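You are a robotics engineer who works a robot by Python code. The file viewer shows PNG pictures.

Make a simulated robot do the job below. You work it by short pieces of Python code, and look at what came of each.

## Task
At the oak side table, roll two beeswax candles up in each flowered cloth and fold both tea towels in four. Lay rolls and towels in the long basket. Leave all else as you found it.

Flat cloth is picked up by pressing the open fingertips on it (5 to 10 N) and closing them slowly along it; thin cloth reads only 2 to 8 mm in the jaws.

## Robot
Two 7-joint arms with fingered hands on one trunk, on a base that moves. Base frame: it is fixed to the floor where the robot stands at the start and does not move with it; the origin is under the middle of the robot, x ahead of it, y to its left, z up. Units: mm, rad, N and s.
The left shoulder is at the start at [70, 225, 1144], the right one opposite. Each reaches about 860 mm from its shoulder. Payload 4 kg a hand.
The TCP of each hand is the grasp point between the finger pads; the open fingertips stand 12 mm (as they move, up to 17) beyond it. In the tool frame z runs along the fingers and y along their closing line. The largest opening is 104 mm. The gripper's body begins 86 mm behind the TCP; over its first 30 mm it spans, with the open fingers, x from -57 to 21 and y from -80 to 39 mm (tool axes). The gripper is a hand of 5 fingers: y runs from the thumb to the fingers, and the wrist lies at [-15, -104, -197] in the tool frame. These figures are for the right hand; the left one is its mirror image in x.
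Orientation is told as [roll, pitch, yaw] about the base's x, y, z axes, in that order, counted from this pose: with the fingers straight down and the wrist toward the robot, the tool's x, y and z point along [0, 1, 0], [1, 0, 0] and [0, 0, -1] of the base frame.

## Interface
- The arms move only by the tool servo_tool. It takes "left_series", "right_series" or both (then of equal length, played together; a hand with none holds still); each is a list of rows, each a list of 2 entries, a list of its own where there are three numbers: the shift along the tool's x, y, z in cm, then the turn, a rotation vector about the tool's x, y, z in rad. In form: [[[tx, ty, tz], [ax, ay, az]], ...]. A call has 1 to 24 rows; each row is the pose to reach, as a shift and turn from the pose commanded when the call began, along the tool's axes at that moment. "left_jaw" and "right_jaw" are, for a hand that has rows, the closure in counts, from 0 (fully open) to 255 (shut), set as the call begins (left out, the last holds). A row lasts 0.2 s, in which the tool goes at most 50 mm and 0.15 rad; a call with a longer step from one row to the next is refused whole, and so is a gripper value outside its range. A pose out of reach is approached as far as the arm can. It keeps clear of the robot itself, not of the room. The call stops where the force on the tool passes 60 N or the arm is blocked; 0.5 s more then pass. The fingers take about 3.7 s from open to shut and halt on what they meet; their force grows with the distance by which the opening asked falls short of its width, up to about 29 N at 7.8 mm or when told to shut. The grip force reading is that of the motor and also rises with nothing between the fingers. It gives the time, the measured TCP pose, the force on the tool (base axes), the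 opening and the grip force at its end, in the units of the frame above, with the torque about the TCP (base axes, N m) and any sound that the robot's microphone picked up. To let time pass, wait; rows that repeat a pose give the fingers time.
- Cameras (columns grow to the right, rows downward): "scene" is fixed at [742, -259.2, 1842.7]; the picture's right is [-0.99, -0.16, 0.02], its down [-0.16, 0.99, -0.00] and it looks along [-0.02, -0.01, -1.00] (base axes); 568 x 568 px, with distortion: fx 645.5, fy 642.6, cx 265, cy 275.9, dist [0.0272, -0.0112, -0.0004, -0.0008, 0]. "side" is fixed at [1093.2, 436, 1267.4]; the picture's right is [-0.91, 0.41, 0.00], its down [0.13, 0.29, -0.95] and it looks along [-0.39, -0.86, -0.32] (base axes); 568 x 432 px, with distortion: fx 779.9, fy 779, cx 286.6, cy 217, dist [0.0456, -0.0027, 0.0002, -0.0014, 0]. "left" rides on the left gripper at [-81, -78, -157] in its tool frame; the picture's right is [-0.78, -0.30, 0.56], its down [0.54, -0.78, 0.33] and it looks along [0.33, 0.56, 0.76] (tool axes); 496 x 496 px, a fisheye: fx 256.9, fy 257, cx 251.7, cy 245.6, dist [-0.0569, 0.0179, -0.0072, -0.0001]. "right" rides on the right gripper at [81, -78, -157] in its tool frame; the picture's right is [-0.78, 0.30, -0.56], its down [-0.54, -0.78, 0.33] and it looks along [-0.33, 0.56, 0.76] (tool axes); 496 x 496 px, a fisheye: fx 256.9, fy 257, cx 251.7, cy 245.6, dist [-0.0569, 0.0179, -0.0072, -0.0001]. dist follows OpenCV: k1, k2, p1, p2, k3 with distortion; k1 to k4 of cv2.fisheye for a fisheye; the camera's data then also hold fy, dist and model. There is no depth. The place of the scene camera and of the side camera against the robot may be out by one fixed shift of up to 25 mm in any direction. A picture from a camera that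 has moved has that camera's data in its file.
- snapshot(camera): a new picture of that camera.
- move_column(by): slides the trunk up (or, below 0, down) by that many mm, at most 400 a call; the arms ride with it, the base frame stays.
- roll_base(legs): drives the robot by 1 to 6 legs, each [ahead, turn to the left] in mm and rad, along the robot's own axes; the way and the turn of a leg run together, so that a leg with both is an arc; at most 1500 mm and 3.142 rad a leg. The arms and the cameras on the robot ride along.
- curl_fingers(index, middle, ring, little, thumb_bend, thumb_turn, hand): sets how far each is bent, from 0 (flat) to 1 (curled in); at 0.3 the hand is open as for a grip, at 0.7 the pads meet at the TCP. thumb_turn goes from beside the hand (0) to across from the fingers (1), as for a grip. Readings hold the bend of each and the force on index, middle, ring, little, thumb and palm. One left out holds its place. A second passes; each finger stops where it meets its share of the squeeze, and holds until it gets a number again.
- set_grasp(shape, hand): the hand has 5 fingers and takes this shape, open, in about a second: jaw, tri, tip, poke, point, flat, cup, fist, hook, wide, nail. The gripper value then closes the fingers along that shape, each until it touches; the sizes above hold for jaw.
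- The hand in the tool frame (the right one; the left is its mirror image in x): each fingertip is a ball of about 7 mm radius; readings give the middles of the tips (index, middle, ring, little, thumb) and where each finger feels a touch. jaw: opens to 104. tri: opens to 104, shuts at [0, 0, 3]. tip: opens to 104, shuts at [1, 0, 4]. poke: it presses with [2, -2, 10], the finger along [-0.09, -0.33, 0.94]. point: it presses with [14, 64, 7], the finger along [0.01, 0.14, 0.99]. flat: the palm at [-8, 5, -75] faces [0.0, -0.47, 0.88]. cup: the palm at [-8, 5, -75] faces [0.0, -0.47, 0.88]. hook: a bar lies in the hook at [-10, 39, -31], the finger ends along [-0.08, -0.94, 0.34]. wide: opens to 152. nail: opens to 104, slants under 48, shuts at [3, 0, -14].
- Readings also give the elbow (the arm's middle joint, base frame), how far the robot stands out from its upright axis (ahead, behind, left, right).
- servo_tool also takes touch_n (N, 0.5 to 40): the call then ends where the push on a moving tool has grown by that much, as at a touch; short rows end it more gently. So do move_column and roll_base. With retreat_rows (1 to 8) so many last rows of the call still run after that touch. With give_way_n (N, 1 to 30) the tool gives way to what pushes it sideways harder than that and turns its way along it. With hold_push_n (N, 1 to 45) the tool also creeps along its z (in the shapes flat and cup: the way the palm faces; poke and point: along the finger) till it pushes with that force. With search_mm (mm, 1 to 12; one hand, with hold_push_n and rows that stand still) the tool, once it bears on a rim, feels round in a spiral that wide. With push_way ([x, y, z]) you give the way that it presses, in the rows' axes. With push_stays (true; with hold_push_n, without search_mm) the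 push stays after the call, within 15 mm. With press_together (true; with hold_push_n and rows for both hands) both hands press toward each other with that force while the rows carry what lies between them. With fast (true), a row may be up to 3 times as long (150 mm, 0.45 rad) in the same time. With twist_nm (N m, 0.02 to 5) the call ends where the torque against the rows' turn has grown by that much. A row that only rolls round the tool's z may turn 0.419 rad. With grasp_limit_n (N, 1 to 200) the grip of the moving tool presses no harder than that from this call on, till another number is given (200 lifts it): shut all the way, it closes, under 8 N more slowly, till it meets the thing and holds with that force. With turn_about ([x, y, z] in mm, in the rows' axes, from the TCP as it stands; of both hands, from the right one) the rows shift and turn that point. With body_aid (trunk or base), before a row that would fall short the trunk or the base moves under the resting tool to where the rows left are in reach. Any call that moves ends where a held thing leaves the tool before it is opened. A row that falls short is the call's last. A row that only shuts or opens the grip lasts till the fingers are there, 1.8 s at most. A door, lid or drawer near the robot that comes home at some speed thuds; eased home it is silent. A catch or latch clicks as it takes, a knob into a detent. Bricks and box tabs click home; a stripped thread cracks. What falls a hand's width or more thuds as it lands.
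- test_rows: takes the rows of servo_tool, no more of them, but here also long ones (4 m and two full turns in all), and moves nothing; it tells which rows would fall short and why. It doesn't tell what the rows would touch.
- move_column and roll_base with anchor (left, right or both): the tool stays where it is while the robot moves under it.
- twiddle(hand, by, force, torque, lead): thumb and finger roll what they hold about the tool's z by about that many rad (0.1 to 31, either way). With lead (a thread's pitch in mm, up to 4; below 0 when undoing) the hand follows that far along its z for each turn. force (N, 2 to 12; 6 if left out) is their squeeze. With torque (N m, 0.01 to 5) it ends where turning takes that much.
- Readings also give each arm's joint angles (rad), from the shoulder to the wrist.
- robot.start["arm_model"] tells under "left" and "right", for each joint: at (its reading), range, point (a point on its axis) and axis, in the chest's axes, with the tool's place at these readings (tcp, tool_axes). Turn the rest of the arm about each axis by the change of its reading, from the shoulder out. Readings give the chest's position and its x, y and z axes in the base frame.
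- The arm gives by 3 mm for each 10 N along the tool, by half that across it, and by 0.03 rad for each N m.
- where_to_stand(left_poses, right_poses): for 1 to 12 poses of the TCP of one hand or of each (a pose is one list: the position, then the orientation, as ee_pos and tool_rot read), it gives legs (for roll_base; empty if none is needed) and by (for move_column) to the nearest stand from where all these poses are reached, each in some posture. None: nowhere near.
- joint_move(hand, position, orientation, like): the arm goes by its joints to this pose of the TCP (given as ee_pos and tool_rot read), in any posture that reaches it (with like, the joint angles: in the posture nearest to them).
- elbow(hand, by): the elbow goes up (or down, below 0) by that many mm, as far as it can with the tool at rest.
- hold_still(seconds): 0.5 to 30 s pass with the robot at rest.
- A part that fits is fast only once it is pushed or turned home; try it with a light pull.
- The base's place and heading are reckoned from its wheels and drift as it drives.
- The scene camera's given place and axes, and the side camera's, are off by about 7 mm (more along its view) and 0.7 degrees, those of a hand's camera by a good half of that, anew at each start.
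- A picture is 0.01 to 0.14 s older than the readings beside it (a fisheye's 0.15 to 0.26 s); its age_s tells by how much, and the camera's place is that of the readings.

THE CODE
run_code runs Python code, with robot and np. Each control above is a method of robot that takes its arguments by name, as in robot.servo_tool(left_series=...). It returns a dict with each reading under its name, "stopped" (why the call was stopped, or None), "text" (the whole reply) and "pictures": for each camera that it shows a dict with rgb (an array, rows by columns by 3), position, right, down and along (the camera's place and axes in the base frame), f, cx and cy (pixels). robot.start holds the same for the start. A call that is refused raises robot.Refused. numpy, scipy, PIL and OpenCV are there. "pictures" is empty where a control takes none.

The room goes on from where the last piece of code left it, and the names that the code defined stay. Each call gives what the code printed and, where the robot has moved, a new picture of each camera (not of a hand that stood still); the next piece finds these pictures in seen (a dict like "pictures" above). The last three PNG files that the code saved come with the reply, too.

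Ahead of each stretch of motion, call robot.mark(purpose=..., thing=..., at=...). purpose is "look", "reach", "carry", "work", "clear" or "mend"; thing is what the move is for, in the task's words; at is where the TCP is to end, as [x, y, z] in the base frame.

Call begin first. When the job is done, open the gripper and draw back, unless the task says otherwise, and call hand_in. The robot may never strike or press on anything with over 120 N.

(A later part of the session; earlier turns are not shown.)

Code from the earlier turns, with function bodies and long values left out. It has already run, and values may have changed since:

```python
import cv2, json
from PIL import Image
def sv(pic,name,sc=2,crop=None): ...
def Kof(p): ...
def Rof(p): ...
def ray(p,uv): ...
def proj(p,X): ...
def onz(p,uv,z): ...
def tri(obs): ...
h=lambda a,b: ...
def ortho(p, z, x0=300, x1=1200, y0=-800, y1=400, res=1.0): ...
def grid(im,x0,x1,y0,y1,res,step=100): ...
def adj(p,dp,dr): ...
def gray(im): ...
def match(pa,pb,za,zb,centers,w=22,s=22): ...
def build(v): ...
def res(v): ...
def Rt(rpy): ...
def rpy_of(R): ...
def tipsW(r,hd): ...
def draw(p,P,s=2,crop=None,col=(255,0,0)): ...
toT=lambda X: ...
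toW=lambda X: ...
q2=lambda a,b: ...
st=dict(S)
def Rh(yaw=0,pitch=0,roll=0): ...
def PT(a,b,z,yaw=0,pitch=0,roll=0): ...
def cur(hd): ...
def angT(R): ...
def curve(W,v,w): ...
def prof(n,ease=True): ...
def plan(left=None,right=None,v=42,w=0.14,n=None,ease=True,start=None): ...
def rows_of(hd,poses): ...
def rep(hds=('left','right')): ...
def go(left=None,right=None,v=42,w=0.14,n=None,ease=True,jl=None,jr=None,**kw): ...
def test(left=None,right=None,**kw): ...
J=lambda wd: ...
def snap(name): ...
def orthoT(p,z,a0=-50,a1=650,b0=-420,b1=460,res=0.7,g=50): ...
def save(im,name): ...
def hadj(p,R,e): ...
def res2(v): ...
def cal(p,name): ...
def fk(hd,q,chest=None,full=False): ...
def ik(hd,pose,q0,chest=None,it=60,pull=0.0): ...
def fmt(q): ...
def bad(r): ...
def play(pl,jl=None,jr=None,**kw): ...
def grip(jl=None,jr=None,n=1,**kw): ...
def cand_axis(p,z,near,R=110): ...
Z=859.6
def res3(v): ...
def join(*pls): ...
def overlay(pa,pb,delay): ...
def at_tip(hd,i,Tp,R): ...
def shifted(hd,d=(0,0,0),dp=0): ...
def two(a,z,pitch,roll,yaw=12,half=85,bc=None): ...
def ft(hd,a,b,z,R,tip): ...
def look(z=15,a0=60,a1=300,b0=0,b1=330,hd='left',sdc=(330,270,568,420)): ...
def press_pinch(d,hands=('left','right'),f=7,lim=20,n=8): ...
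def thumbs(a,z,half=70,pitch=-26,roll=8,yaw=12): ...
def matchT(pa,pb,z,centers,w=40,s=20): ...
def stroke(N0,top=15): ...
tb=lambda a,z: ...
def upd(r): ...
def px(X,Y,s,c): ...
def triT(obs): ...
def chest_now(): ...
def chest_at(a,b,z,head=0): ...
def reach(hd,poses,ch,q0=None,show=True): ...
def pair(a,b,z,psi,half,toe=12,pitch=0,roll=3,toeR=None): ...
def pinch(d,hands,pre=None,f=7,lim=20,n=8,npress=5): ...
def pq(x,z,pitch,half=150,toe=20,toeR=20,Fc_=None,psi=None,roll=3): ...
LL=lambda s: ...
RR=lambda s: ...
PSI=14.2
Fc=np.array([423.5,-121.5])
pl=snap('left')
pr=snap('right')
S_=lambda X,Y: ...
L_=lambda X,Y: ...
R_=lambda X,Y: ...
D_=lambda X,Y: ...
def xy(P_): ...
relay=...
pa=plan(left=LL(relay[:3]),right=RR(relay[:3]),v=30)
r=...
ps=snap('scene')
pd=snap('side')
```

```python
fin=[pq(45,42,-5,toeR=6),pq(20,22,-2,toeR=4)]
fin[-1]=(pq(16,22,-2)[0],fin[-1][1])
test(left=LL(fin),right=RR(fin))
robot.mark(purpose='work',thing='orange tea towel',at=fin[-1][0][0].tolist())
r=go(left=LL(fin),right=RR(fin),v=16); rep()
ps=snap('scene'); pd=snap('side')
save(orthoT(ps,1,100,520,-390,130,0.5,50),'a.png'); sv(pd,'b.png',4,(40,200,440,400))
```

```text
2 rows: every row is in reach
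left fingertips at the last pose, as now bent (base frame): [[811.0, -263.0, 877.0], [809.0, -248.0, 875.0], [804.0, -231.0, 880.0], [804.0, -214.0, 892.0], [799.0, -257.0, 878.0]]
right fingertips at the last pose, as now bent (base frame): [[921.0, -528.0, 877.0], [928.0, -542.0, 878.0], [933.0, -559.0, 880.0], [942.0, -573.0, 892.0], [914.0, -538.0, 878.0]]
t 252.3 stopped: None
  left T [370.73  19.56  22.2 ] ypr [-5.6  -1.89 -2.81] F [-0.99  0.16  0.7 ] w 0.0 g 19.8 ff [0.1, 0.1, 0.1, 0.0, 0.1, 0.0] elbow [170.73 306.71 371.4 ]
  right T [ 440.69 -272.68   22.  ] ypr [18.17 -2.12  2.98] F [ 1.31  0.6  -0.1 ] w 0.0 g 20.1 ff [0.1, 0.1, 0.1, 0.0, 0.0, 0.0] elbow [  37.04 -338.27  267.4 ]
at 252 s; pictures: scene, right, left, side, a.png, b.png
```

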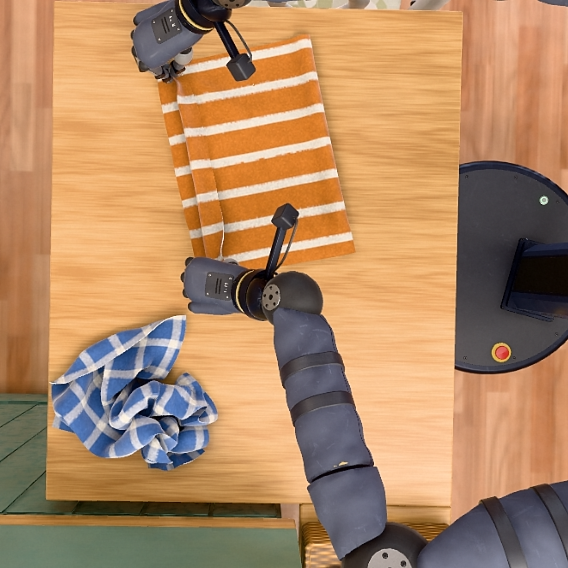

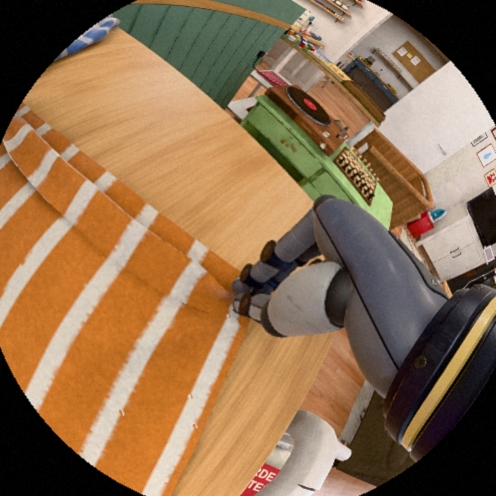

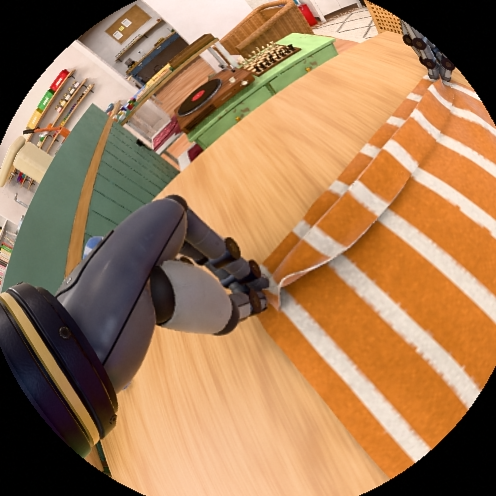

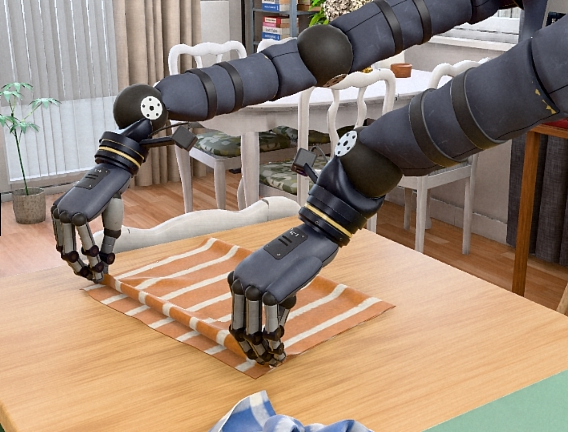

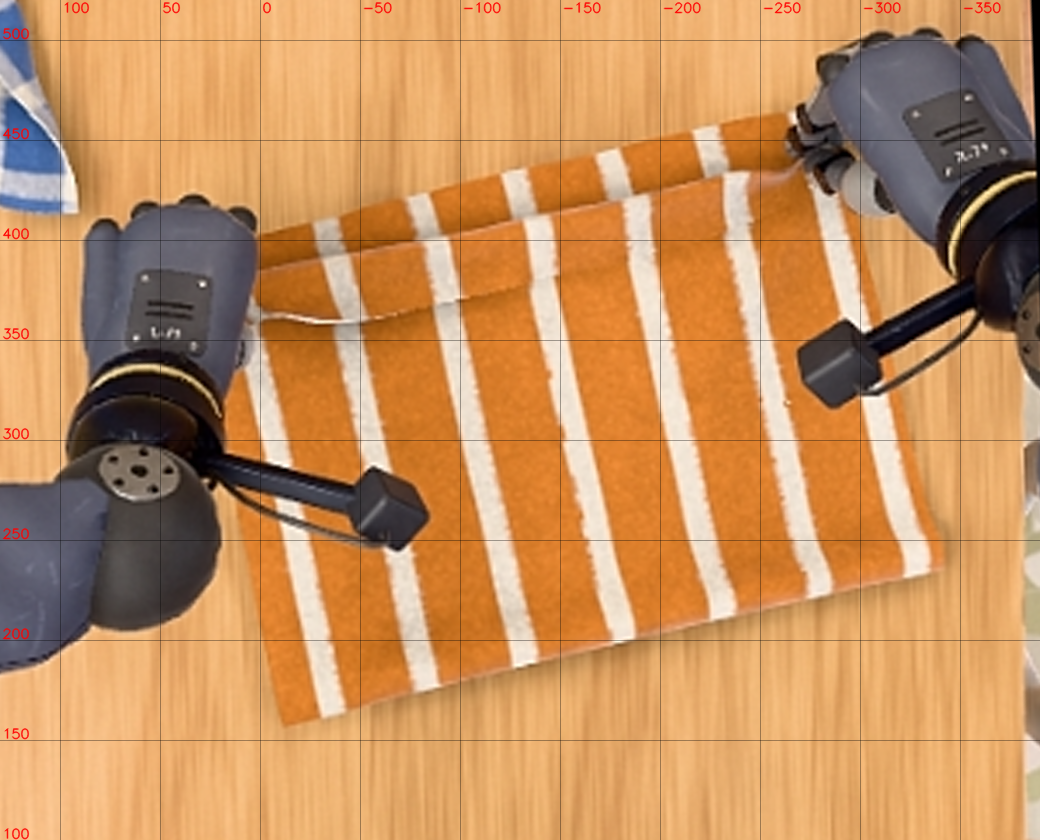

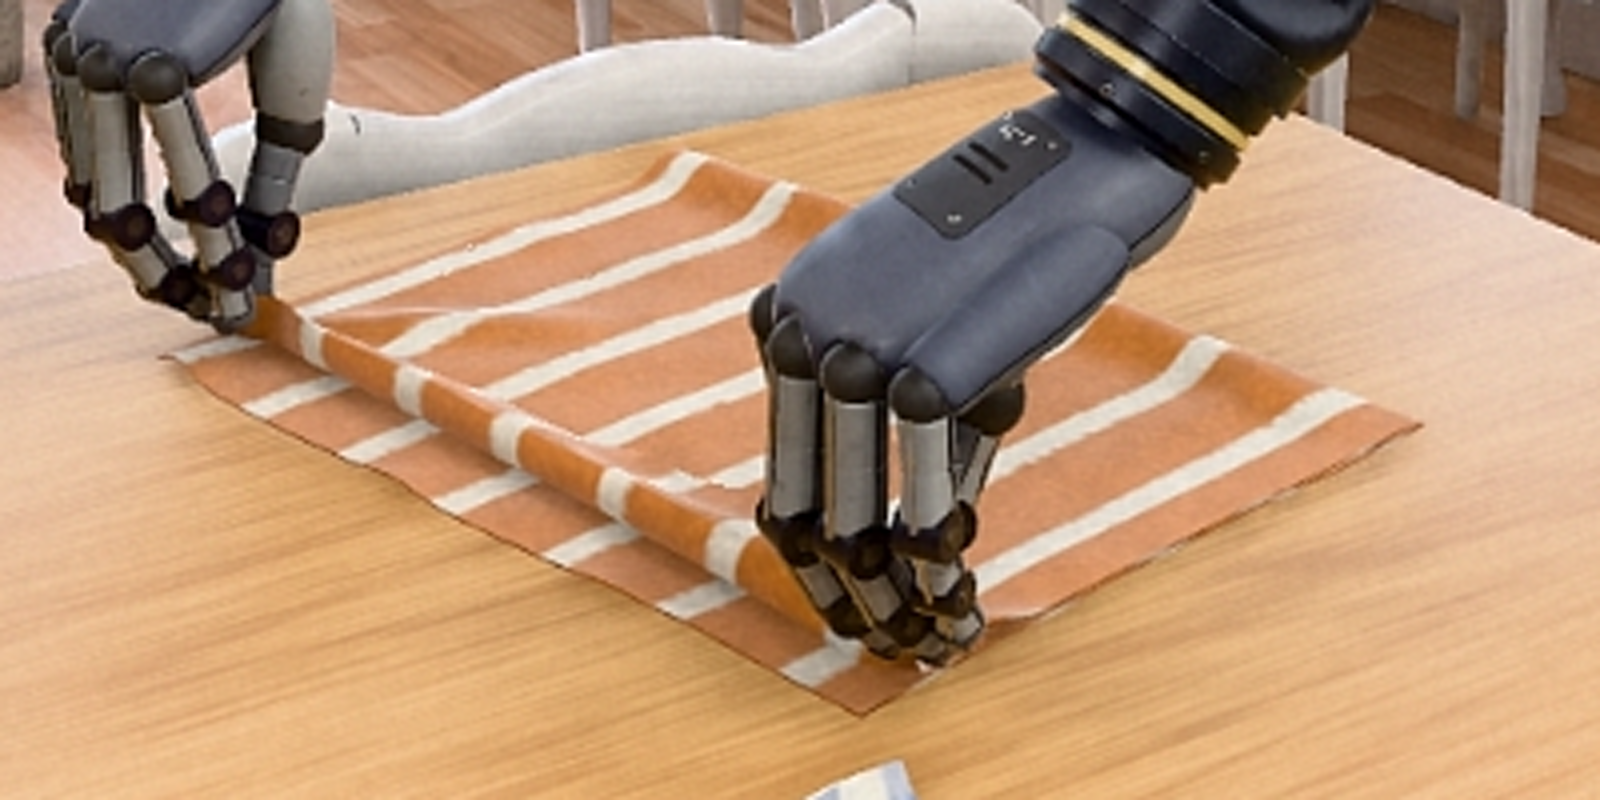

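```python
robot.mark(purpose='clear',thing='orange tea towel',at=cur('left')[0].tolist())
r=grip(jl=J(40),jr=J(40)); rep()
ps=snap('scene'); pd=snap('side'); pl=snap('left'); pr=snap('right')
sv(pd,'a.png',4,(40,200,440,400)); sv(pl,'b.png',3,(160,70,496,400)); sv(pr,'c.png',3,(0,80,330,400))
for hd in ['left','right']: print([xy(toT(t_)).tolist() for t_ in tipsW(st,hd)])
```

```text
t 253.6 stopped: None
  left T [370.98  19.83  22.3 ] ypr [-5.49 -1.89 -2.81] F [-0.87  0.24  0.5 ] w 40.0 g 0.0 ff [0.1, 0.0, 0.1, 0.0, 0.1, 0.0] elbow [170.89 307.7  371.4 ]
  right T [ 441.1  -272.65   22.2 ] ypr [18.17 -2.12  2.98] F [ 1.39  0.49 -0.2 ] w 39.0 g 0.0 ff [0.0, 0.0, 0.0, 0.0, 0.0, 0.0] elbow [  37.04 -338.27  267.4 ]
[[-7.6, 134.3, 19.4], [-12.3, 150.8, 18.7], [-19.0, 166.4, 21.6], [-25.0, 180.5, 32.8], [42.6, 159.2, 19.1]]
[[-6.8, -142.6, 20.2], [-7.9, -159.6, 18.5], [-9.0, -177.2, 21.9], [-12.8, -191.7, 33.5], [47.4, -152.9, 18.8]]
at 254 s; pictures: scene, right, left, side, a.png, b.png, c.png
```

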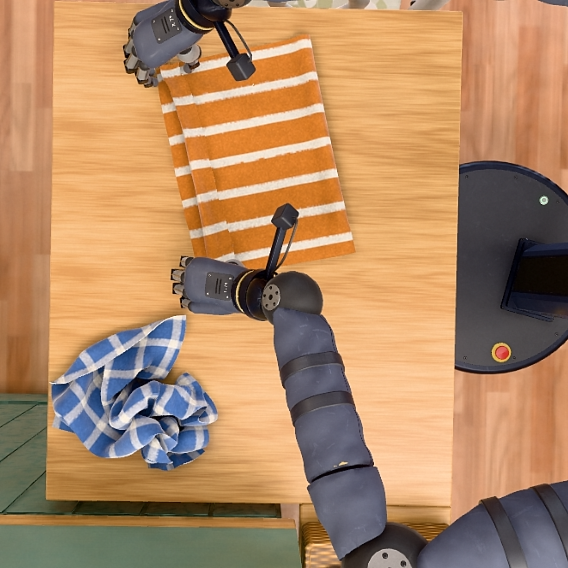

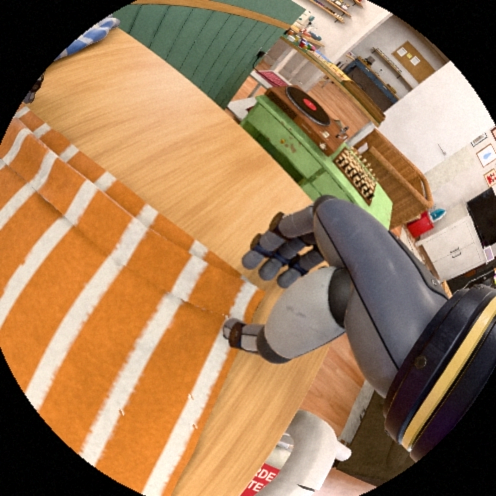

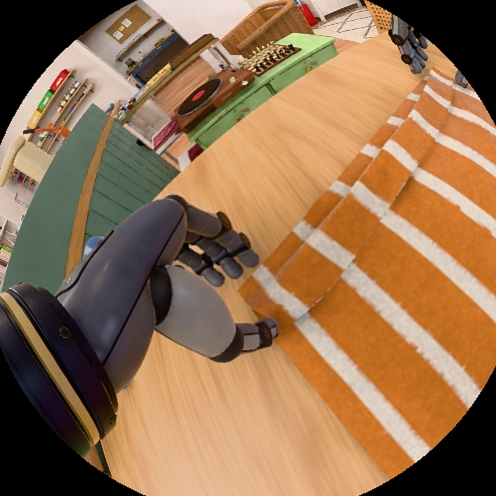

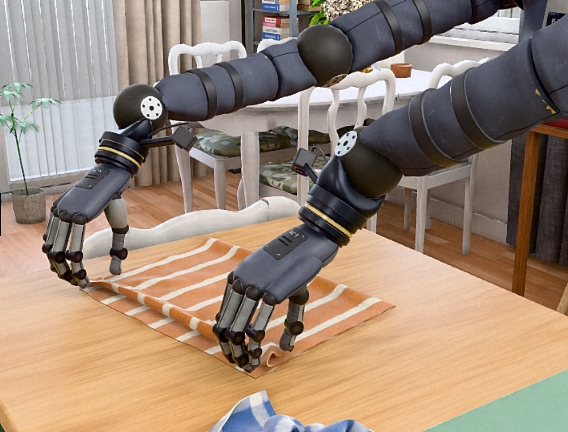

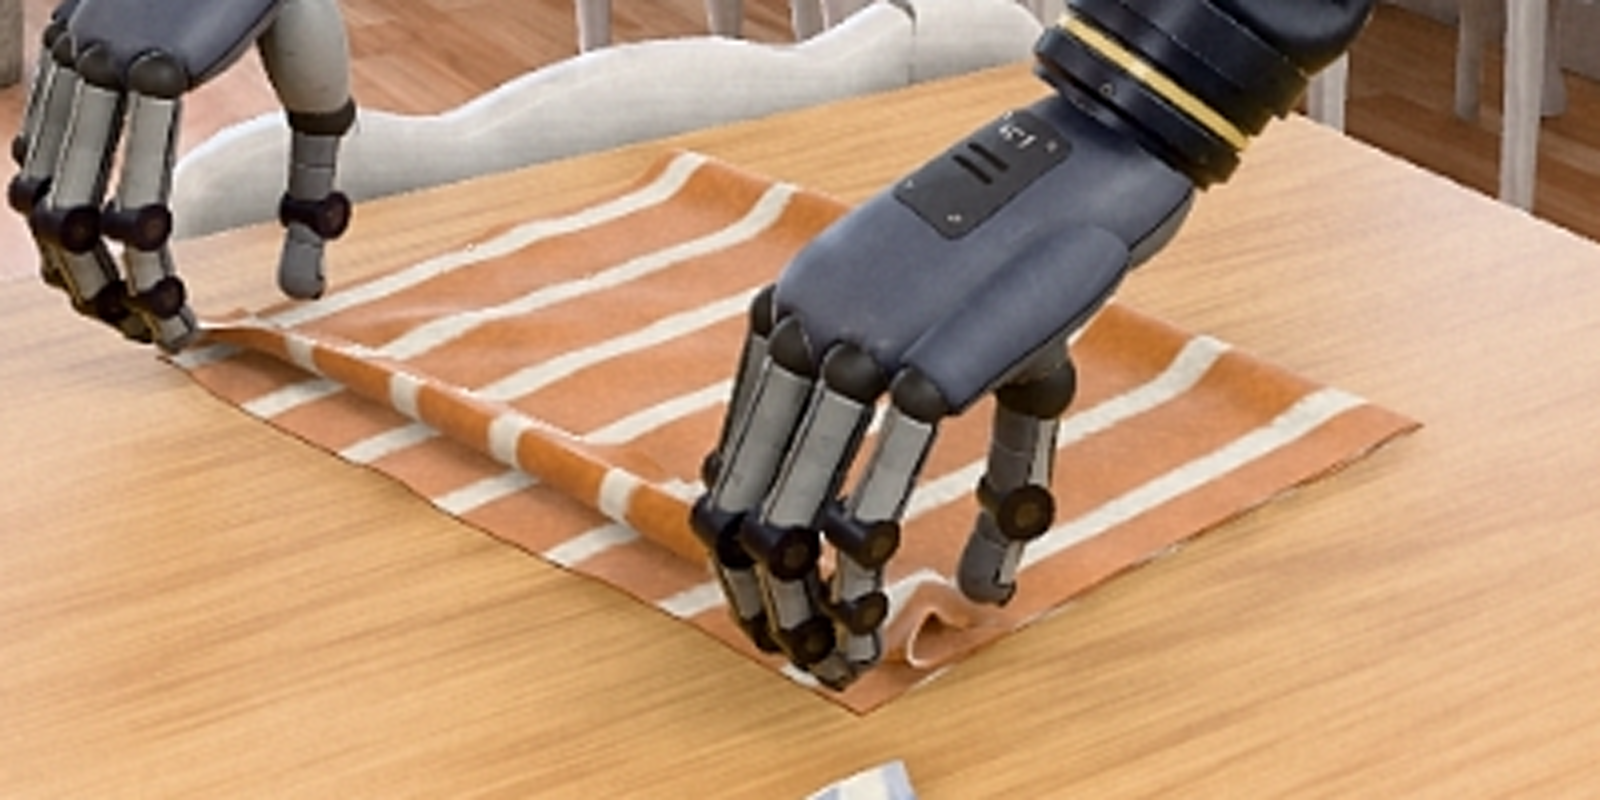

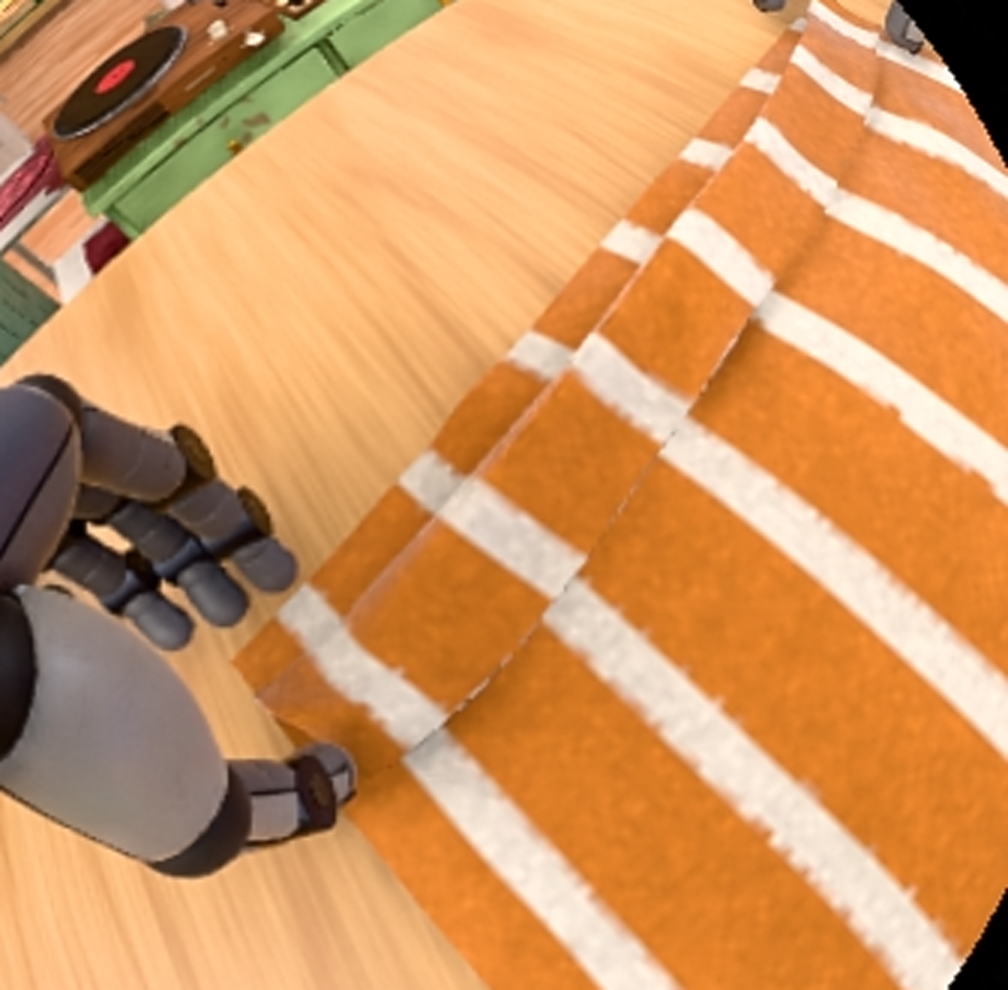

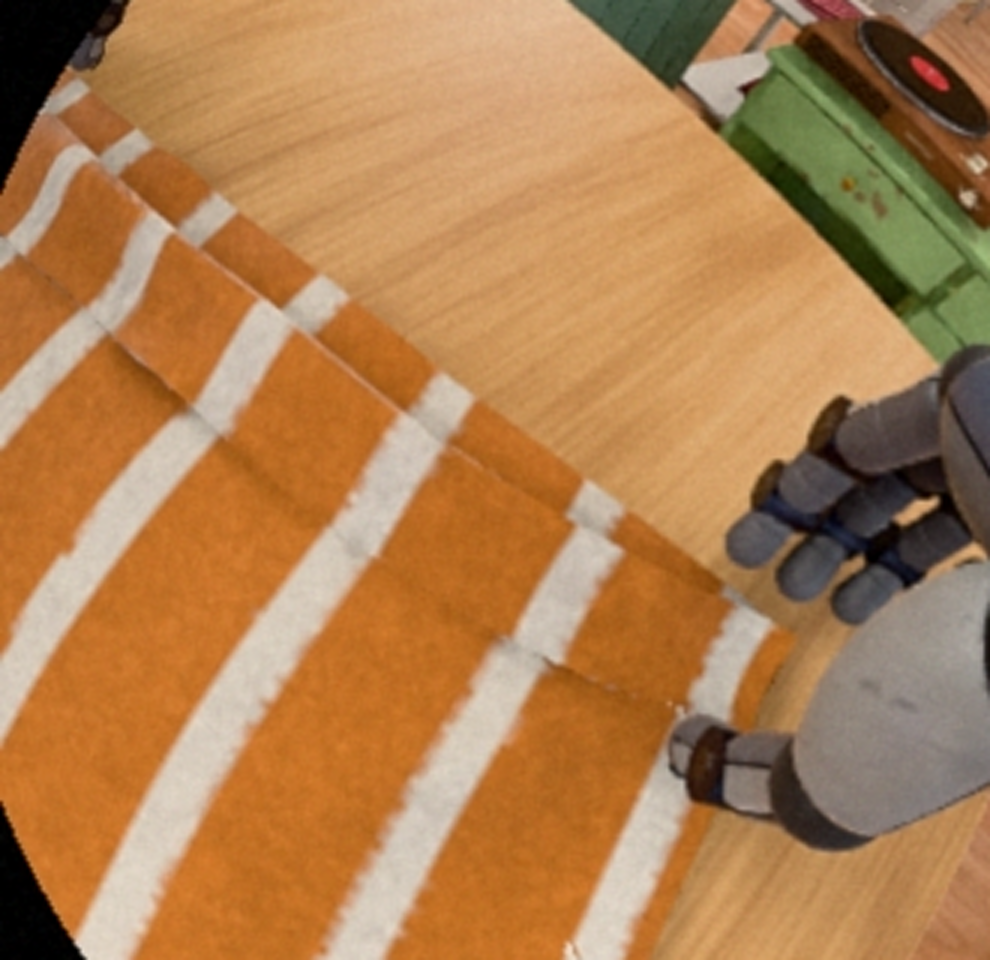

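```python
def xyT(x,y,z,Fc_=None,psi=None):
    psi=PSI if psi is None else psi; F_=Fc if Fc_ is None else Fc_
    e_=np.array([np.cos(np.radians(psi)),np.sin(np.radians(psi))]); u_=np.array([-e_[1],e_[0]])
    return np.r_[F_-x*e_+y*u_,z]
def tip_pose(hd,i,Tp,yaw,pitch,roll):
    R_m=Rh(yaw,pitch,roll); return (toW(Tp)-R_m@np.array(st[hd+'_fingertips'][i]),R_m)
def th2(x,y,z,pitch=-26,toe=8,roll=5,yR=None):
    return tip_pose('left',4,xyT(x,y,z),PSI-toe,pitch,-roll), tip_pose('right',4,xyT(x,-y if yR is None else yR,z),PSI+toe,pitch,roll)
A_=[th2(55,135,36,-12),th2(72,95,26,-24),th2(66,90,13)]
B_=[th2(20,90,12),th2(-32,90,12,-30),th2(-42,90,30,-32)]
test(left=LL(A_+B_),right=RR(A_+B_))
robot.mark(purpose='work',thing='orange tea towel',at=B_[-1][0][0].tolist())
pl_=join(plan(left=LL(A_),right=RR(A_),v=22),plan(left=LL(B_),right=RR(B_),v=12,start={'left':A_[-1][0],'right':A_[-1][1]}))
r=play(pl_); rep()
ps=snap('scene'); pd=snap('side')
save(orthoT(ps,1,100,520,-390,130,0.5,50),'a.png'); sv(pd,'b.png',4,(40,200,440,400))
```

```text
8 rows: every row is in reach
left fingertips at the last pose, as now bent (base frame): [[931.0, -283.0, 918.0], [926.0, -266.0, 916.0], [920.0, -251.0, 919.0], [912.0, -237.0, 929.0], [883.0, -289.0, 889.0]]
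right fingertips at the last pose, as now bent (base frame): [[990.0, -425.0, 918.0], [999.0, -439.0, 917.0], [1007.0, -454.0, 919.0], [1013.0, -470.0, 929.0], [953.0, -454.0, 889.0]]
t 257.8 stopped: None
  left T [464.7  -21.01  47.  ] ypr [  6.31 -32.03  -5.21] F [-0.23 -2.09 -1.  ] w 37.5 g 0.1 ff [0.0, 0.0, 0.0, 0.0, 0.1, 0.0] elbow [181.9  230.99 333.4 ]
  right T [ 506.78 -189.49   46.  ] ypr [ 22.53 -31.8    4.98] F [ 0.02 -0.51 -0.2 ] w 39.2 g 0.0 ff [0.0, 0.0, 0.0, 0.1, 0.0, 0.0] elbow [  46.17 -274.91  252.4 ]
at 258 s; pictures: scene, right, left, side, a.png, b.png
```

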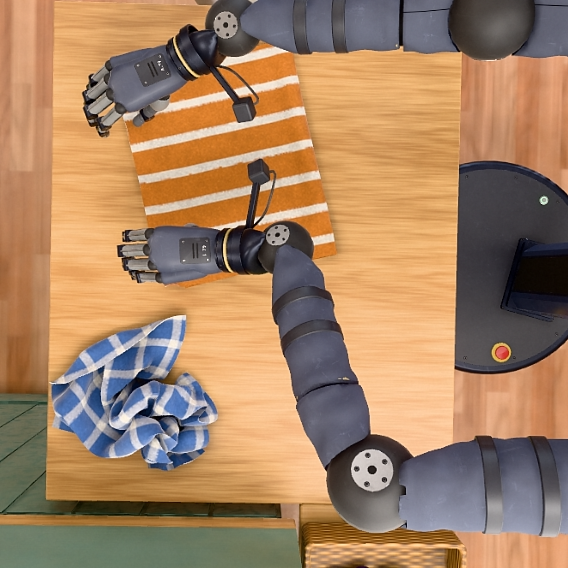

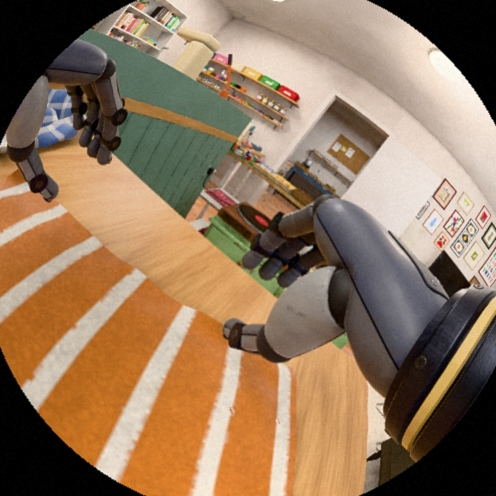

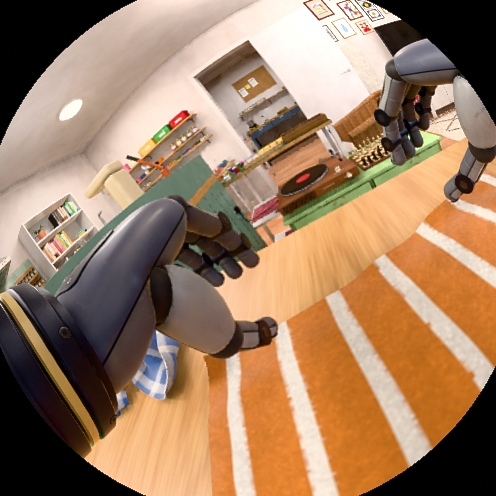

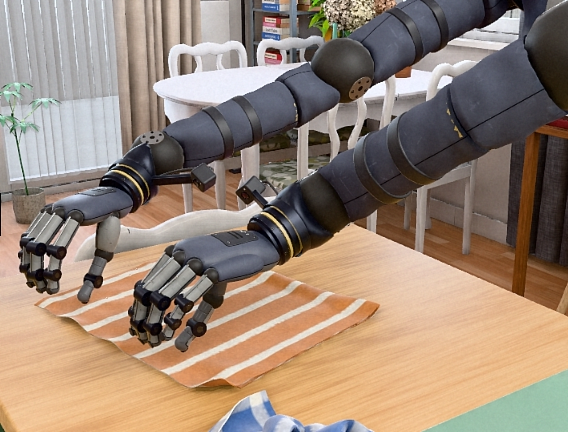

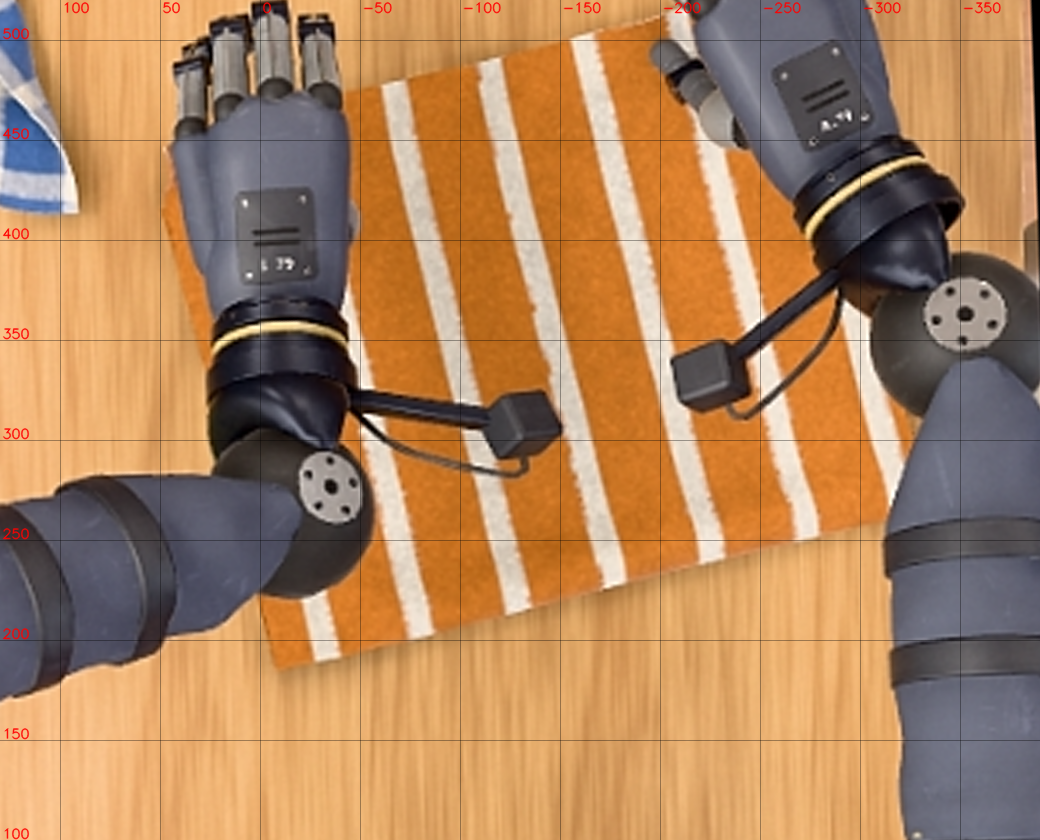

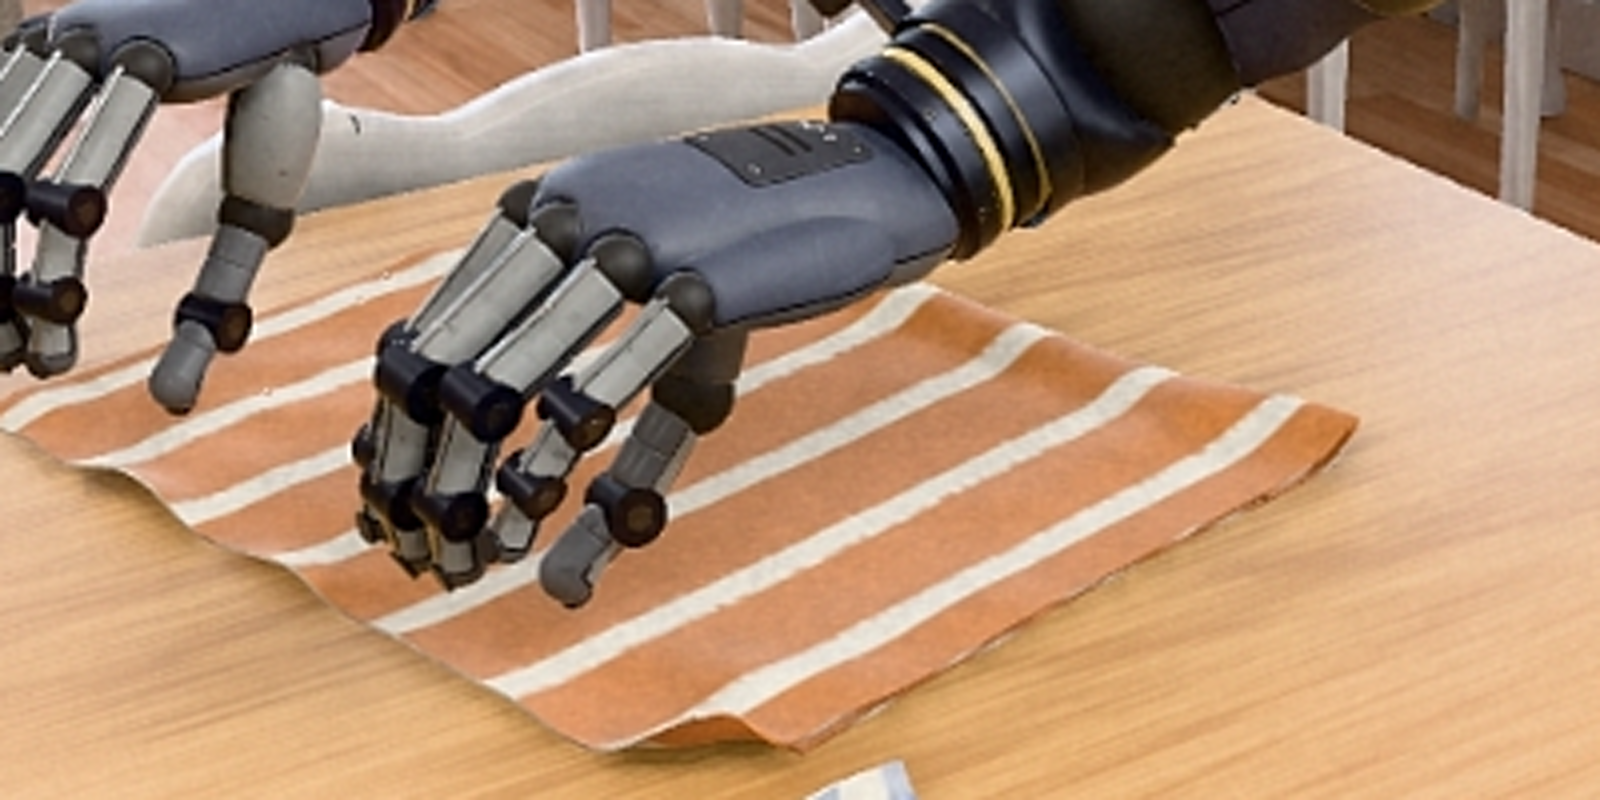

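```python
pl=snap('left'); pr=snap('right')
for nm,uv,z_ in [('kink',(800,750),1),('top corner',(605,750),1),('fold',(1358,420),12),('fold low',(1330,462),1)]:
    P_=toT(onz(pd,px(*uv,4,(40,200)),Z+z_)); print(nm,np.round(P_,1),xy(P_))
sv(pd,'a.png',10,(160,340,300,400))
save(np.hstack([orthoT(pl,2,380,560,-150,80,0.33,20),orthoT(pr,2,380,560,-330,-100,0.33,20)]),'b.png')
save(orthoT(pd,2,170,560,-340,80,0.4,50),'c.png')
```

```text
kink [414.4  46.7   1. ] [-32.4 165.3   1. ]
top corner [455.2  19.3   1. ] [-65.3 128.7   1. ]
fold [186.   -9.2  12. ] [202.7 167.2  12. ]
fold low [196.8  -8.7   1. ] [192.1 164.9   1. ]
at 258 s; pictures: a.png, b.png, c.png
```

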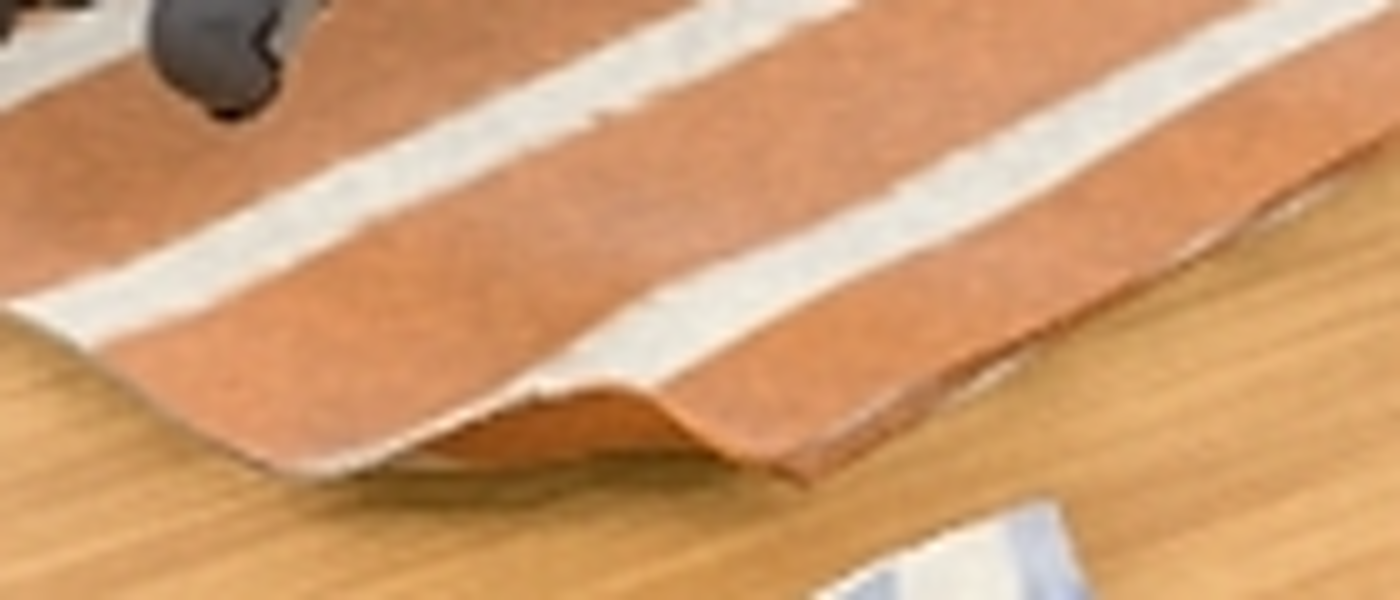

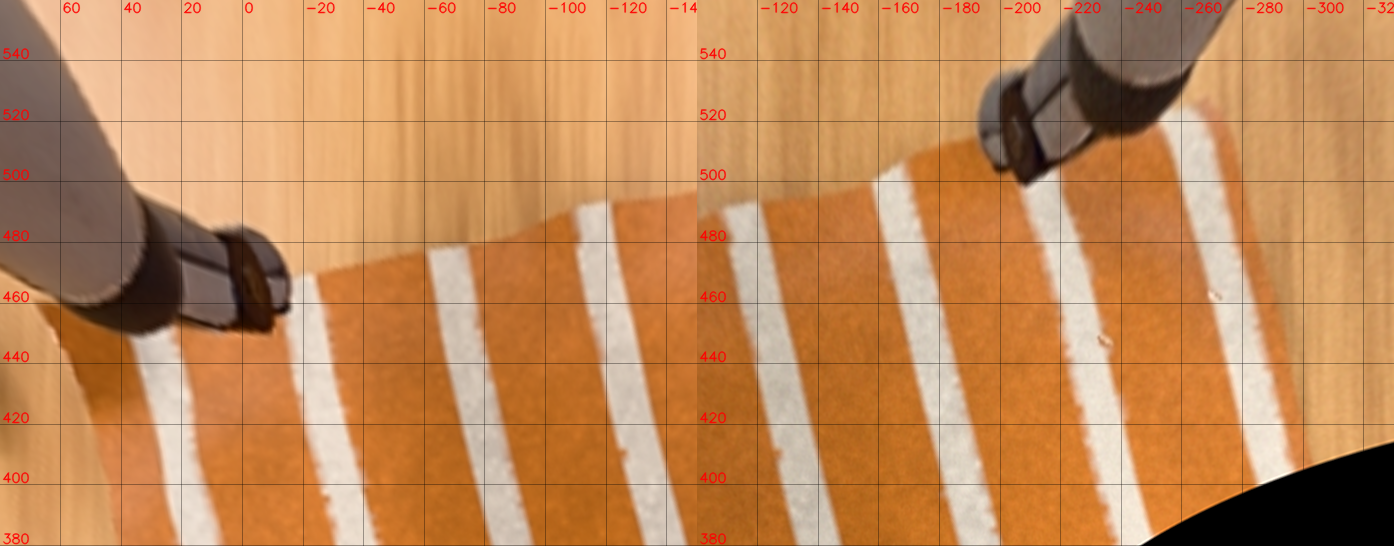

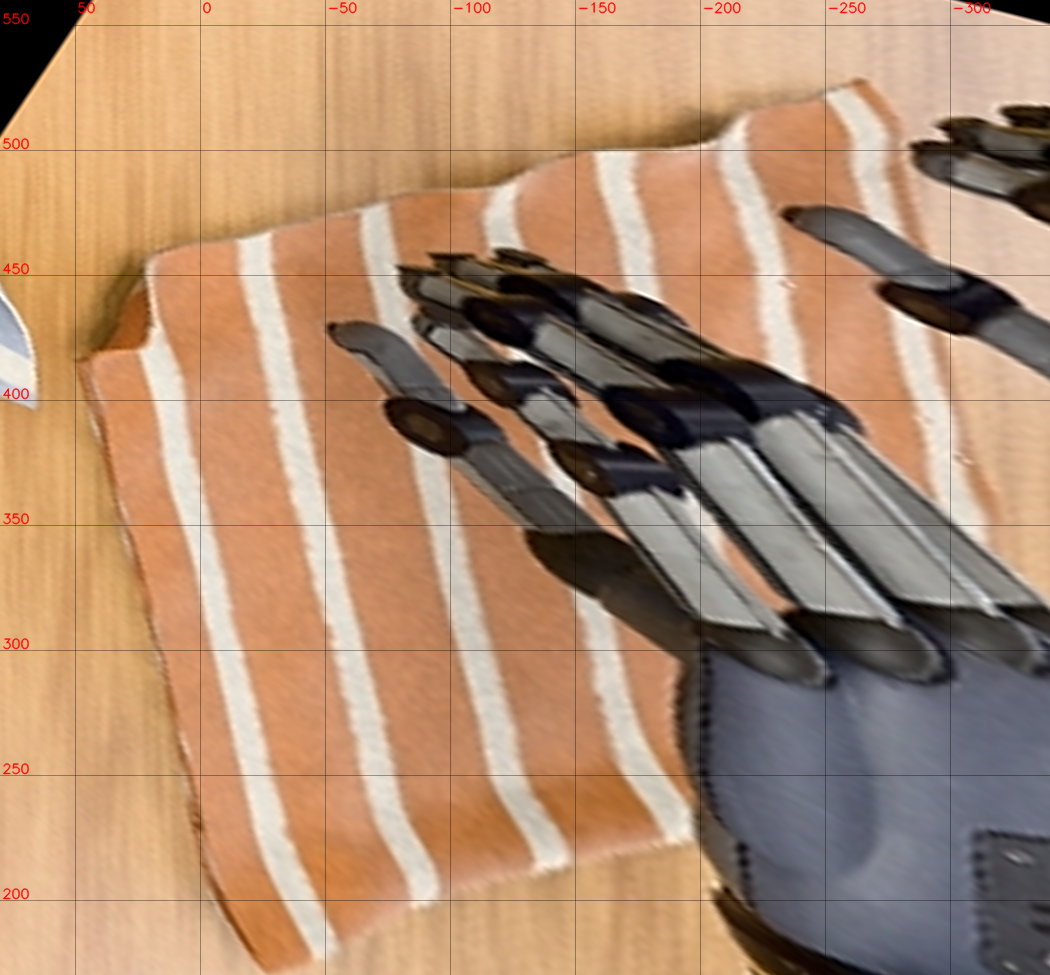

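```python
def pq2(x,z,pitch=0,half=112,toe=5,toeR=5,**k): return pq(x,z,pitch,half,toe,toeR,**k)
G_=[pq2(60,65,-18,100,8,8),pq2(180,48,-3,110),pq2(194,32,-0.5),pq2(194,14,-0.5)]
F2=np.array([432,-88.]); P2=20
UP=[pq2(185,60,-3),pq2(110,170,-12,toe=10,toeR=8),pq2(-15,280,-25,toe=12,toeR=6,Fc_=F2,psi=P2)]
DN=[pq2(5,245,-24,toe=12,toeR=6,Fc_=F2,psi=P2),pq2(130,122,-18,toe=12,toeR=6,Fc_=F2,psi=P2),pq2(240,20,-12,toe=12,toeR=6,Fc_=F2,psi=P2)]
ch=chest_now()
qL=reach('left',LL(G_+UP+DN),ch); qR=reach('right',RR(G_+UP+DN),ch)
test(left=LL(G_+UP),right=RR(G_+UP))
```

```text
left [341. -39.  65.] [ 1.5   0.43 -2.03  1.79  0.43 -1.43  2.09] 0.0 0.0 elbow [184. 246. 360.]
left [222. -59.  48.] [ 1.44  0.38 -1.93  1.98  0.66 -1.59  2.18] 0.0 0.0 elbow [184. 230. 341.]
left [208. -61.  32.] [ 1.4   0.38 -1.93  1.97  0.66 -1.57  2.2 ] 0.0 0.0 elbow [182. 228. 331.]
left [208. -61.  14.] [ 1.37  0.37 -1.96  1.94  0.63 -1.55  2.21] 0.0 0.0 elbow [180. 226. 321.]
left [217. -58.  60.] [ 1.45  0.39 -1.91  2.01  0.68 -1.61  2.19] 0.0 0.0 elbow [185. 231. 347.]
left [289. -40. 170.] [ 1.68  0.52 -1.86  2.04  0.72 -1.55  1.96] 0.0 0.0 elbow [180. 274. 417.]
left [408.  22. 280.] [ 1.85  0.67 -1.85  1.87  0.65 -1.43  1.73] 0.0 0.0 elbow [158. 322. 459.]
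left [389.  16. 245.] [ 1.8   0.65 -1.87  1.92  0.61 -1.46  1.81] 0.0 0.0 elbow [163. 316. 445.]
left [272. -27. 122.] [ 1.57  0.47 -1.96  2.09  0.51 -1.69  2.14] 0.0 0.0 elbow [184. 258. 382.]
left [168. -65.  20.] [ 1.32  0.25 -2.04  2.04  0.45 -1.82  2.36] 0.0 0.0 elbow [176. 188. 299.]
right [ 390. -233.   65.] [ 0.99  0.49 -1.13  1.28  1.06 -0.59  0.05] 0.0 0.0 elbow [ -37. -432.  234.]
right [ 276. -272.   48.] [ 0.95  0.73 -1.16  1.65  0.98 -0.89  0.31] 0.0 0.0 elbow [ -94. -487.  246.]
right [ 263. -278.   32.] [ 0.93  0.74 -1.17  1.65  0.98 -0.9   0.3 ] 0.0 0.0 elbow [ -99. -489.  244.]
right [ 263. -278.   14.] [ 0.91  0.73 -1.18  1.62  0.97 -0.86  0.29] 0.0 0.0 elbow [-100. -486.  237.]
right [ 272. -275.   60.] [ 0.96  0.75 -1.15  1.68  0.99 -0.91  0.31] 0.0 0.0 elbow [ -97. -492.  252.]
right [ 344. -257.  170.] [ 1.14  0.64 -1.08  1.55  1.13 -0.92  0.18] 0.0 0.0 elbow [ -50. -474.  284.]
right [ 484. -188.  280.] [ 1.37  0.23 -0.99  0.93  1.29 -0.79 -0.18] 0.2 0.0 elbow [  46. -369.  335.]
right [ 466. -195.  245.] [ 1.29  0.3  -1.02  1.05  1.26 -0.77 -0.13] 0.0 0.0 elbow [  31. -388.  313.]
right [ 348. -238.  122.] [ 1.01  0.63 -1.08  1.53  1.11 -0.72  0.08] 0.0 0.0 elbow [ -62. -468.  252.]
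right [ 245. -275.   20.] [ 0.78  0.85 -1.13  1.73  1.01 -0.61  0.13] 0.0 0.0 elbow [-145. -504.  232.]
18 rows: every row is in reach
left fingertips at the last pose, as now bent (base frame): [[868.0, -248.0, 1147.0], [863.0, -232.0, 1147.0], [857.0, -217.0, 1150.0], [850.0, -203.0, 1161.0], [819.0, -257.0, 1124.0]]
right fingertips at the last pose, as now bent (base frame): [[967.0, -425.0, 1148.0], [977.0, -439.0, 1148.0], [986.0, -453.0, 1151.0], [993.0, -468.0, 1162.0], [929.0, -459.0, 1126.0]]
at 258 s; pictures: scene, side
```

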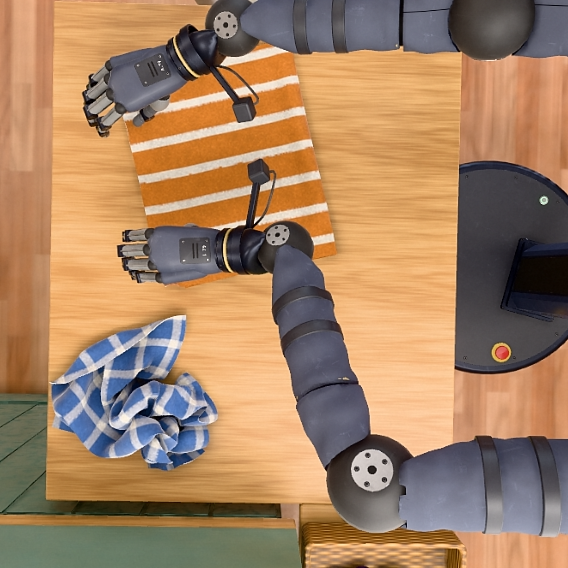

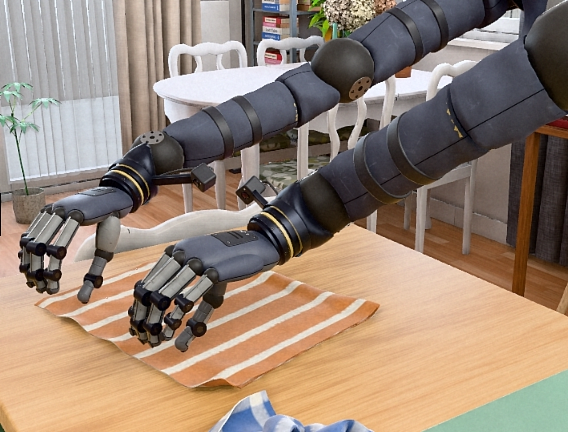

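```python
G_=[pq2(60,62,-18,102,8,8),pq2(175,48,-4,116),pq2(194,33,-0.5,120),pq2(194,15,-0.5,120)]
robot.mark(purpose='mend',thing='orange tea towel',at=G_[-1][0][0].tolist())
r=go(left=LL(G_),right=RR(G_),v=32,jl=J(24),jr=J(24)); rep()
for hd in ['left','right']: print([xy(toT(t_)).tolist() for t_ in tipsW(st,hd)])
ps=snap('scene'); pd=snap('side'); pl=snap('left'); pr=snap('right')
save(orthoT(ps,1,130,560,-390,130,0.5,50),'a.png'); sv(pd,'b.png',6,(200,220,440,360))
Image.fromarray(cv2.resize(np.hstack([pl['rgb'][200:400,160:380],pr['rgb'][200:400,120:340]]),None,fx=3.5,fy=3.5,interpolation=cv2.INTER_CUBIC)).save('c.png')
```

```text
t 260.5 stopped: None
  left T [205.54 -52.62  14.8 ] ypr [ 9.18 -0.8  -2.81] F [-0.1  -1.91  0.5 ] w 22.0 g 0.0 ff [0.0, 0.0, 0.0, 0.1, 0.0, 0.0] elbow [179.82 231.32 323.4 ]
  right T [ 264.07 -284.7    14.8 ] ypr [18.69 -0.92  2.98] F [0.8  1.19 0.1 ] w 21.9 g 0.1 ff [0.0, 0.1, 0.1, 0.0, 0.1, 0.0] elbow [-107.39 -481.22  224.4 ]
[[175.3, 112.0, 11.8], [174.3, 128.7, 10.7], [172.5, 145.5, 13.7], [168.5, 161.5, 25.0], [212.9, 121.2, 11.7]]
[[176.4, -111.6, 11.1], [174.6, -128.3, 9.4], [172.4, -145.8, 12.7], [169.8, -161.1, 24.4], [214.9, -120.6, 11.3]]
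at 261 s; pictures: scene, right, left, side, a.png, b.png, c.png
```

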